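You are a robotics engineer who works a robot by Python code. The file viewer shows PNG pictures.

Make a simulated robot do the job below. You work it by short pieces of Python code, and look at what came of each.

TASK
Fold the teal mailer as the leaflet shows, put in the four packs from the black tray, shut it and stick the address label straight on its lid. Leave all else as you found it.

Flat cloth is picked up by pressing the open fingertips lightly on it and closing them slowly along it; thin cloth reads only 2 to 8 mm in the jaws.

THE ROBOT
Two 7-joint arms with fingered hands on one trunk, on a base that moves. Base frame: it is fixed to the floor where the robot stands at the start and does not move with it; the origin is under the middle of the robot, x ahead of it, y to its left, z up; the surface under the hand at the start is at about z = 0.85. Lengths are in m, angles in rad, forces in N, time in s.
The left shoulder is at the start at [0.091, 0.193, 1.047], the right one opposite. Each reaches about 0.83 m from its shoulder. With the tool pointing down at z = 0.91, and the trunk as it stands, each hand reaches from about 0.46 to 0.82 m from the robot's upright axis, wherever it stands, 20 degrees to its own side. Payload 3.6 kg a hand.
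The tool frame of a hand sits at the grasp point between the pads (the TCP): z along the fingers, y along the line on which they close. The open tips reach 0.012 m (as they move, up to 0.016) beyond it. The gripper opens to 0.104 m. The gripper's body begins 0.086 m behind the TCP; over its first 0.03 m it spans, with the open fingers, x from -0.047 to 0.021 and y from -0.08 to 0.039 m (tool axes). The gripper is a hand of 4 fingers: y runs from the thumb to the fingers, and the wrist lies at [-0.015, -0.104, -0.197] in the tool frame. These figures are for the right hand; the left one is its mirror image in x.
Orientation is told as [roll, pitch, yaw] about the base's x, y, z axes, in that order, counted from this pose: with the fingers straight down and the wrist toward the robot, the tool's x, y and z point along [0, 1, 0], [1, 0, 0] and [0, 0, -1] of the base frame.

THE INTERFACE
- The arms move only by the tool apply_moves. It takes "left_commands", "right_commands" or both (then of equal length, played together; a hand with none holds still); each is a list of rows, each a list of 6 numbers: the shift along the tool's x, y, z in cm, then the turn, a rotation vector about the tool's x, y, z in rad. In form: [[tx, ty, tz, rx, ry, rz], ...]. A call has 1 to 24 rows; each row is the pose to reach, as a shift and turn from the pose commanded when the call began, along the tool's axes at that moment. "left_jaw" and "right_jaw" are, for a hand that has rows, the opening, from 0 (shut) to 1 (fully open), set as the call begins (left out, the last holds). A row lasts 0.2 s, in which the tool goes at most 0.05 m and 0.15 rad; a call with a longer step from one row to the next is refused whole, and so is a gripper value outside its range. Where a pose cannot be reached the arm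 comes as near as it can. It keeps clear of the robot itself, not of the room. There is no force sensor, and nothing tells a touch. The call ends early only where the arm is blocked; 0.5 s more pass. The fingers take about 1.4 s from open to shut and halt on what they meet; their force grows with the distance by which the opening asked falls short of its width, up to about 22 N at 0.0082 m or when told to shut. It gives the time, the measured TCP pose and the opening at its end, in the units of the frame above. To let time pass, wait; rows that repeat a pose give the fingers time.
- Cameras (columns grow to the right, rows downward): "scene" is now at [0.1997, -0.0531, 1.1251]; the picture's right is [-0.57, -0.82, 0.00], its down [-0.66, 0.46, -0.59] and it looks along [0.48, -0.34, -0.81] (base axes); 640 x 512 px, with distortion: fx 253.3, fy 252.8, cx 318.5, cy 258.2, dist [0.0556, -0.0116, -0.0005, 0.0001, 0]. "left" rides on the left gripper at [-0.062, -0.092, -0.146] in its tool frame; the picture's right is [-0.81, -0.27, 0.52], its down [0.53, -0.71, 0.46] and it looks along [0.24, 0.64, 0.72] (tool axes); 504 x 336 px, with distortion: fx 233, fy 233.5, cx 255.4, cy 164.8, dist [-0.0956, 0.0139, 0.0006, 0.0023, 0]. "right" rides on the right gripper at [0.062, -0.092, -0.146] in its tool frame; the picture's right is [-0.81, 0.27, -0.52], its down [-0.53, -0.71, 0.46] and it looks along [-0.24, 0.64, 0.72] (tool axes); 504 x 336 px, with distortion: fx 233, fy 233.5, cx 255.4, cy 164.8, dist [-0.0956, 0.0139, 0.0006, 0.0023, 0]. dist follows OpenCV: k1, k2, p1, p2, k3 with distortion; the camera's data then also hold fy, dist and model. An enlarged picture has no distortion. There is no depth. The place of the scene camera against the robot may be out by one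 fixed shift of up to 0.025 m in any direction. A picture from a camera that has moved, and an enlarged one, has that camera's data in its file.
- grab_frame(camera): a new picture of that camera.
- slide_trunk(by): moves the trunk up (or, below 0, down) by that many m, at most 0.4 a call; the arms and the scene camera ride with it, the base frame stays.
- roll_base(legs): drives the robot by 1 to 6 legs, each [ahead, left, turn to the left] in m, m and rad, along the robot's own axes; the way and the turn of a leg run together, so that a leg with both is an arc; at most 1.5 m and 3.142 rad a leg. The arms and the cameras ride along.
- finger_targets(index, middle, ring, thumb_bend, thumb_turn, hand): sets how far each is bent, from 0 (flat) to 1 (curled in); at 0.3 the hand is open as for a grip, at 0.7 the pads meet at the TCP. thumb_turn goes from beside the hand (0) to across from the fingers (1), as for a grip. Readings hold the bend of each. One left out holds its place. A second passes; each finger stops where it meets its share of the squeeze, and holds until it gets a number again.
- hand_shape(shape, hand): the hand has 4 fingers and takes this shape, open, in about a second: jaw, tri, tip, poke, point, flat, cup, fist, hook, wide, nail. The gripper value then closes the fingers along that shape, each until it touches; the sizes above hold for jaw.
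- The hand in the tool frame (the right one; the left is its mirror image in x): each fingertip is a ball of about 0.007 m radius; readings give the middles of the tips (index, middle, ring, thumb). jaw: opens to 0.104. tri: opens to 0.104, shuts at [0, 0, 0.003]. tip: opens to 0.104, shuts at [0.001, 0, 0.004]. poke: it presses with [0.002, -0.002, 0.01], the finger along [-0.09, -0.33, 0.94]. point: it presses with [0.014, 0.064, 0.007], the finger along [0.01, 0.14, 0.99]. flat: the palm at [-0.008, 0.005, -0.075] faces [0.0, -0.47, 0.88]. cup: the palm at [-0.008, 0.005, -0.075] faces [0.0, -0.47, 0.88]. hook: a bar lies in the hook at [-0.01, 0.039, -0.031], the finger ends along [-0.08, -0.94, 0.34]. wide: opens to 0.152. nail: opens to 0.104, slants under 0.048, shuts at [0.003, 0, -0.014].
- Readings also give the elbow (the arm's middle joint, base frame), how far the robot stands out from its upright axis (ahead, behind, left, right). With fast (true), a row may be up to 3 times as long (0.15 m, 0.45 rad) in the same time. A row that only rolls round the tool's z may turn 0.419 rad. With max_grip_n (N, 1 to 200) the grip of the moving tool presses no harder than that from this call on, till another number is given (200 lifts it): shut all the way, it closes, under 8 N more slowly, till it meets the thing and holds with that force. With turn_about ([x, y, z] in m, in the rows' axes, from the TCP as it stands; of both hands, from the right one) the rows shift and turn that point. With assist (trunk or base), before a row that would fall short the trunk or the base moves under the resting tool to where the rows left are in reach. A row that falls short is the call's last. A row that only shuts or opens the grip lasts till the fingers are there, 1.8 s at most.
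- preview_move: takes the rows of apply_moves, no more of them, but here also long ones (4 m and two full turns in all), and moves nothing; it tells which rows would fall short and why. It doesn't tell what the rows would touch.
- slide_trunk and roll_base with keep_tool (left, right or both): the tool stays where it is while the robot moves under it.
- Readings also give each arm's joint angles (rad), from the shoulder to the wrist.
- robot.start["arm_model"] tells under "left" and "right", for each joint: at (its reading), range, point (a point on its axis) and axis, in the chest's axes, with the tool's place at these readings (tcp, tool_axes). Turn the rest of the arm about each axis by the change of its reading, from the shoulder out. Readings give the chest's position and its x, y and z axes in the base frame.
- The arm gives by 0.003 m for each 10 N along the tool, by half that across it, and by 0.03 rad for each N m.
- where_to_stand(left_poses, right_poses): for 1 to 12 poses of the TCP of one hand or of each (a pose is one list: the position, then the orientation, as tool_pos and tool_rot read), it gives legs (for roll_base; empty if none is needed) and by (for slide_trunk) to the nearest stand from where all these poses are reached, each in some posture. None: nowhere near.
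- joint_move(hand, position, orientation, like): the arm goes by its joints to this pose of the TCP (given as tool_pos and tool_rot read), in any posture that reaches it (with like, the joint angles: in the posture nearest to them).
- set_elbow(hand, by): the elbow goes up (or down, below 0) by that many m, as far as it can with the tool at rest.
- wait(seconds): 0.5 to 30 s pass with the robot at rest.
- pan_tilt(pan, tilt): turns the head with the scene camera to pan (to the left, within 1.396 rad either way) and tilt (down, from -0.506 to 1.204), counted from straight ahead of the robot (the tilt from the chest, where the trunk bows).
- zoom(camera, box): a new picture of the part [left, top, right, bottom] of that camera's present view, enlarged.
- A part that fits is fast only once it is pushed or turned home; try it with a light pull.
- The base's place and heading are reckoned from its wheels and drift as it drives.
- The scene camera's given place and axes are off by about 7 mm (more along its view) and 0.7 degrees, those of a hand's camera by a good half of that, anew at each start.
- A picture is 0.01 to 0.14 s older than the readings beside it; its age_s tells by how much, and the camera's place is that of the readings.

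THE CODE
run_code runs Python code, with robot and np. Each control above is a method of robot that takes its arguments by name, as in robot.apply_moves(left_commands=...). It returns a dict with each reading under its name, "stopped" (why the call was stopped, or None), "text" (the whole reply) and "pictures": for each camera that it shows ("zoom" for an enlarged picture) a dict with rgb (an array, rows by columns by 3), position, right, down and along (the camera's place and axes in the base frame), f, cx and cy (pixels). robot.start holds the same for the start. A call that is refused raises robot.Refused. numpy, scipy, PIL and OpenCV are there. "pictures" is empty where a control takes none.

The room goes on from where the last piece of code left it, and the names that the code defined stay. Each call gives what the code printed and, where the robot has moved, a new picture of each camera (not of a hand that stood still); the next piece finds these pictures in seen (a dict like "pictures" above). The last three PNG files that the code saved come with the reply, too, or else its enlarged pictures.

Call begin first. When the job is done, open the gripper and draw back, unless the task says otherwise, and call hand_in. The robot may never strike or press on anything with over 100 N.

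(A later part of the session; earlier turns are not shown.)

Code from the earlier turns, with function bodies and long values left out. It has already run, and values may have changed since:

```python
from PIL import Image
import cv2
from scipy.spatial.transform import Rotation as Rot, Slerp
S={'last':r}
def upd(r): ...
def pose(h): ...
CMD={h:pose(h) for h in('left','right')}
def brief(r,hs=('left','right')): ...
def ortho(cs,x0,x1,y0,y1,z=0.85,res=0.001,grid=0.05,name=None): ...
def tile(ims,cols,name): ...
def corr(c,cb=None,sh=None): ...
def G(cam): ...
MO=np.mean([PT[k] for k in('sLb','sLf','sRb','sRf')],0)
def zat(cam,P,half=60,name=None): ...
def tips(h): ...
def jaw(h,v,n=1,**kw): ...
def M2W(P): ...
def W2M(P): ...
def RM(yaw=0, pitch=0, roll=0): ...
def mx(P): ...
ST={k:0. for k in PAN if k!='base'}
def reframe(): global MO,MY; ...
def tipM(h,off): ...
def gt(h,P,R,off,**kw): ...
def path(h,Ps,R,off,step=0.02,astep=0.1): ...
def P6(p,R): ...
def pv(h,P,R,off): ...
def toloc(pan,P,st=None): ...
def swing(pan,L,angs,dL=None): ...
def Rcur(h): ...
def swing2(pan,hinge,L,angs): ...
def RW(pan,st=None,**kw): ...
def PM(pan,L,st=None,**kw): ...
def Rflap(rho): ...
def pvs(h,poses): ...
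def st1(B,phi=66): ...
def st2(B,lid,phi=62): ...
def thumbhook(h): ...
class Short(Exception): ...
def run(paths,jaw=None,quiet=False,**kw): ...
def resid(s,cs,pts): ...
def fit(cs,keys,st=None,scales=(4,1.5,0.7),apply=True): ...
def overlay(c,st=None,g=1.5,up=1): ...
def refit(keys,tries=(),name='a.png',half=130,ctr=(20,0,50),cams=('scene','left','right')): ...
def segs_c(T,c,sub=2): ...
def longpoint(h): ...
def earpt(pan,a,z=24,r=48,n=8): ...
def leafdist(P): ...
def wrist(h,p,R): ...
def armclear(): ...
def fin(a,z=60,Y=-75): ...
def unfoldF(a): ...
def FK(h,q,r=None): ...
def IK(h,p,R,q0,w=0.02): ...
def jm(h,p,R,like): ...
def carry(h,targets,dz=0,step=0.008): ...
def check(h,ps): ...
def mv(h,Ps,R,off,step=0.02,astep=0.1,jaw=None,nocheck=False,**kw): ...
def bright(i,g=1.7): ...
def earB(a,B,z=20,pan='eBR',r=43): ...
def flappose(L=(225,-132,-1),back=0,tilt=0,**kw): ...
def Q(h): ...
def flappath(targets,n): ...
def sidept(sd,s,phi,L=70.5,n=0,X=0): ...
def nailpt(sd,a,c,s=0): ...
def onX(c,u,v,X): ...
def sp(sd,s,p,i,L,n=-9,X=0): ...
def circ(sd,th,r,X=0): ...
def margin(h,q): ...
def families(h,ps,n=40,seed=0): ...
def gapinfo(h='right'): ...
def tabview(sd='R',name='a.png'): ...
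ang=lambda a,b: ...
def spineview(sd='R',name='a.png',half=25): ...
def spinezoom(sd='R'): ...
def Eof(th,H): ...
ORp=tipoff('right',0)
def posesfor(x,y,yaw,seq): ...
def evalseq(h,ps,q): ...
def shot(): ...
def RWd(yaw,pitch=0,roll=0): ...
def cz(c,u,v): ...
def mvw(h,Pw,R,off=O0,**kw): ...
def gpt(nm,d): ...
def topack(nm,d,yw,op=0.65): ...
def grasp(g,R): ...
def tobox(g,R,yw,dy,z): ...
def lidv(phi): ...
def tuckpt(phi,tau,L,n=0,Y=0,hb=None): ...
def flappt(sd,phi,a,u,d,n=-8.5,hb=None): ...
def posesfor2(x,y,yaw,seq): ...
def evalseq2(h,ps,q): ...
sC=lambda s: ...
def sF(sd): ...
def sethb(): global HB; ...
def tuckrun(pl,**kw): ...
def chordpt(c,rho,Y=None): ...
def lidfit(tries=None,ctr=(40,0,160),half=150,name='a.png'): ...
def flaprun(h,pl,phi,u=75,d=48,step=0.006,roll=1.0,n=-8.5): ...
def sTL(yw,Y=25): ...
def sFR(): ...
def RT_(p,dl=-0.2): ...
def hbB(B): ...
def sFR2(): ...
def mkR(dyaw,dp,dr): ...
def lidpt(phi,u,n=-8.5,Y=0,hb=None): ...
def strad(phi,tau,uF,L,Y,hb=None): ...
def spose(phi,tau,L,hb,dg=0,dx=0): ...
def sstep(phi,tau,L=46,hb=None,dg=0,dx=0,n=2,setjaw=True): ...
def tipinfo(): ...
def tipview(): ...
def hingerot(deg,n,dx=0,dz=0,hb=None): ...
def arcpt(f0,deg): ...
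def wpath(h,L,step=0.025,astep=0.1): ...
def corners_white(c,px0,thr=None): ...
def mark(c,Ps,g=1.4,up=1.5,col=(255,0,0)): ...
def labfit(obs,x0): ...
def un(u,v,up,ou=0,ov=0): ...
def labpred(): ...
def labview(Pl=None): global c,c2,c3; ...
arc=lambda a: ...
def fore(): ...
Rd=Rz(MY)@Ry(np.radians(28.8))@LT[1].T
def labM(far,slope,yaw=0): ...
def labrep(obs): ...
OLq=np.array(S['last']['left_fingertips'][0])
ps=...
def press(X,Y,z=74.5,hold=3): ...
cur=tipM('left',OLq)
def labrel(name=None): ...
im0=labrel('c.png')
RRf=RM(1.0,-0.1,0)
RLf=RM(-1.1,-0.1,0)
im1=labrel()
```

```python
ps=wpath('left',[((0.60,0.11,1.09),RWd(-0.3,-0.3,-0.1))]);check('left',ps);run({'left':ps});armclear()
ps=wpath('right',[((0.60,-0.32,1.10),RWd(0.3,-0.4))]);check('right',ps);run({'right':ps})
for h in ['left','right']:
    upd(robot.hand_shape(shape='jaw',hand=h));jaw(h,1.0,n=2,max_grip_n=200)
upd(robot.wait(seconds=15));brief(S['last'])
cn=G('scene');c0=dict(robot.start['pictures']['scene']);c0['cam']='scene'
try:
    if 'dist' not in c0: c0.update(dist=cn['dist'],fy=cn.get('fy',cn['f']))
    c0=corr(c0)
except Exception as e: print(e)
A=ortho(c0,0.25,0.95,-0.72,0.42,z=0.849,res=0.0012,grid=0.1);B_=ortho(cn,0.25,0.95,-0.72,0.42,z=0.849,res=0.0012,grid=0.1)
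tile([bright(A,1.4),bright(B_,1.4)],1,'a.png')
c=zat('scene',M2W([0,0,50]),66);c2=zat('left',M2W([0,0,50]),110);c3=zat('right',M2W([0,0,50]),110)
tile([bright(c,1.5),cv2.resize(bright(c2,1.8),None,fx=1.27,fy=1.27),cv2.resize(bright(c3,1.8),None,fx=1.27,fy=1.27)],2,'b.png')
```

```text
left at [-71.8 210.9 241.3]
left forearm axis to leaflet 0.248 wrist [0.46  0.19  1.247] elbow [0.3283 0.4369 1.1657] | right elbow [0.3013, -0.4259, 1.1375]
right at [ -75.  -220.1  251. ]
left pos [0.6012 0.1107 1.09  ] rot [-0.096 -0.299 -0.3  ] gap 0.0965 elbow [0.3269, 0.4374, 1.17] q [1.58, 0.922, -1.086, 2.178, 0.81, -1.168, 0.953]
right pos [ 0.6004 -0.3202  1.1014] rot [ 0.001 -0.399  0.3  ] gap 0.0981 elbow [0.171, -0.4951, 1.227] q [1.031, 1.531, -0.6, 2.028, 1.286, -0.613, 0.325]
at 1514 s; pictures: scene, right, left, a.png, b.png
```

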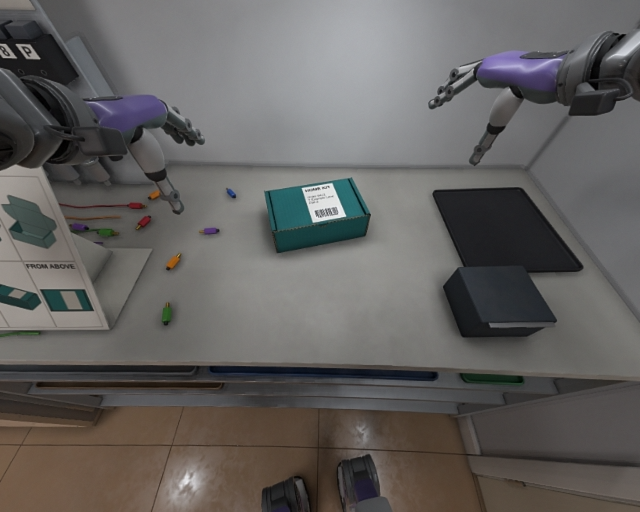

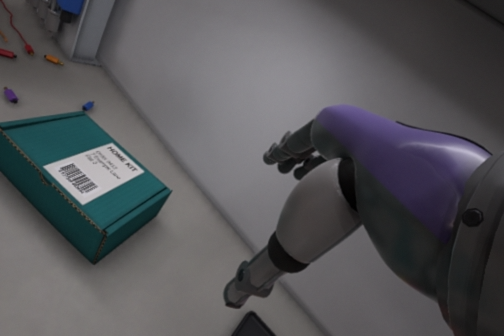

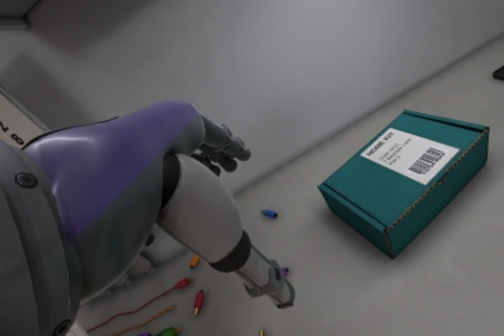

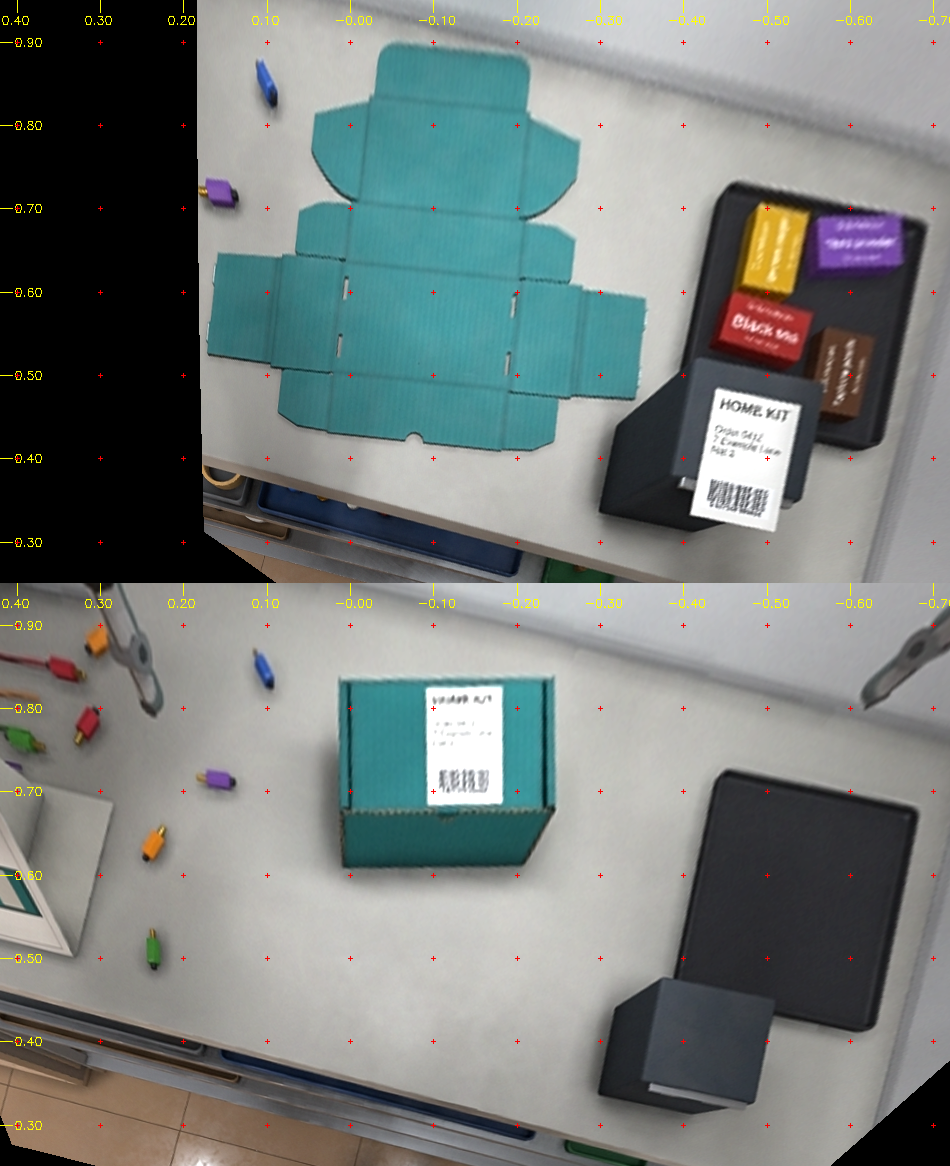

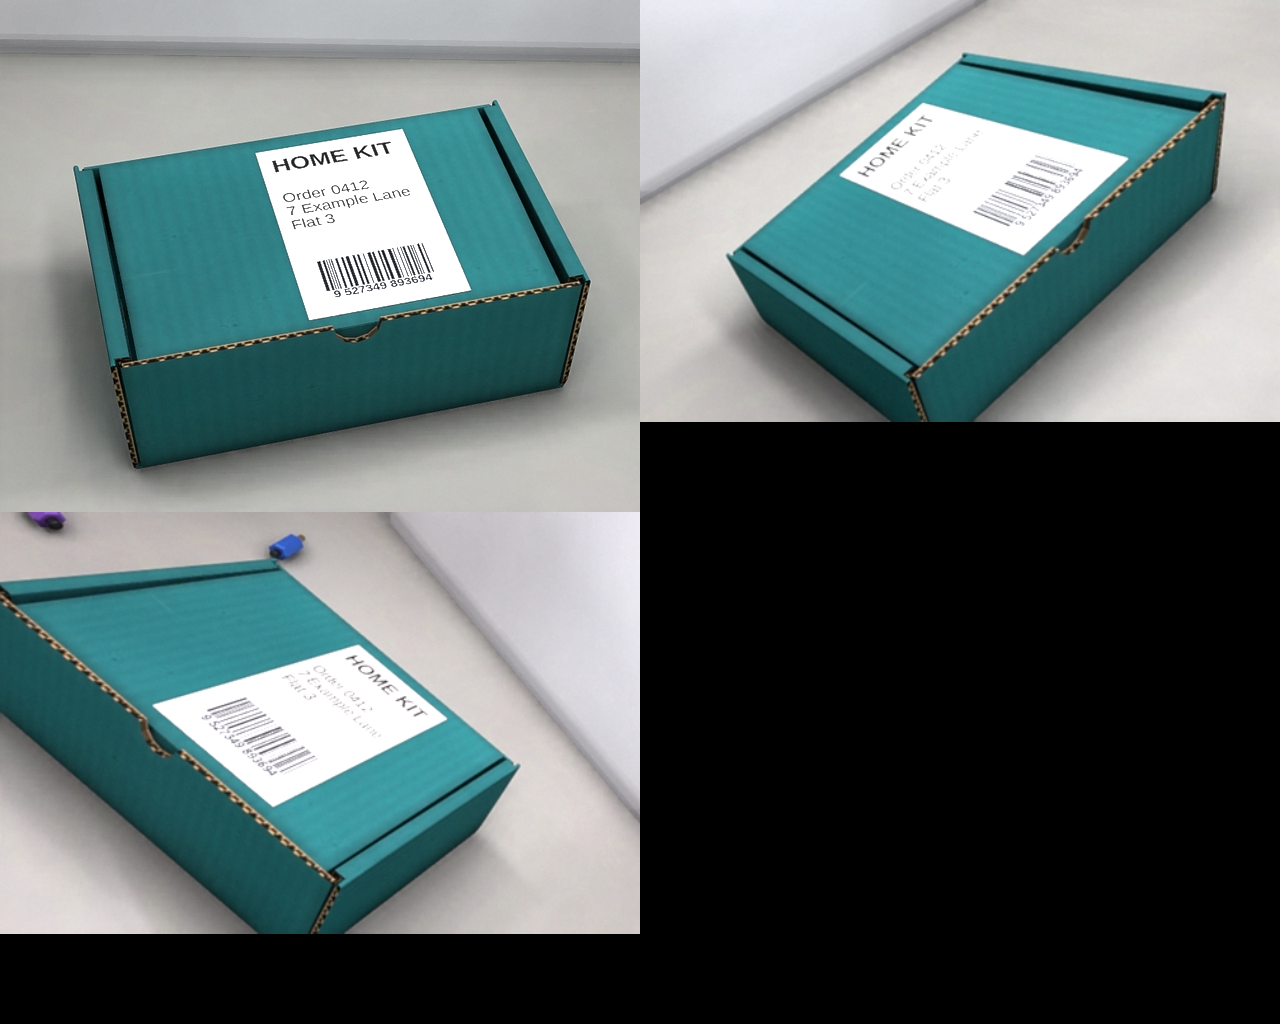

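Request:
hand_in()

```text
Handed in.
```

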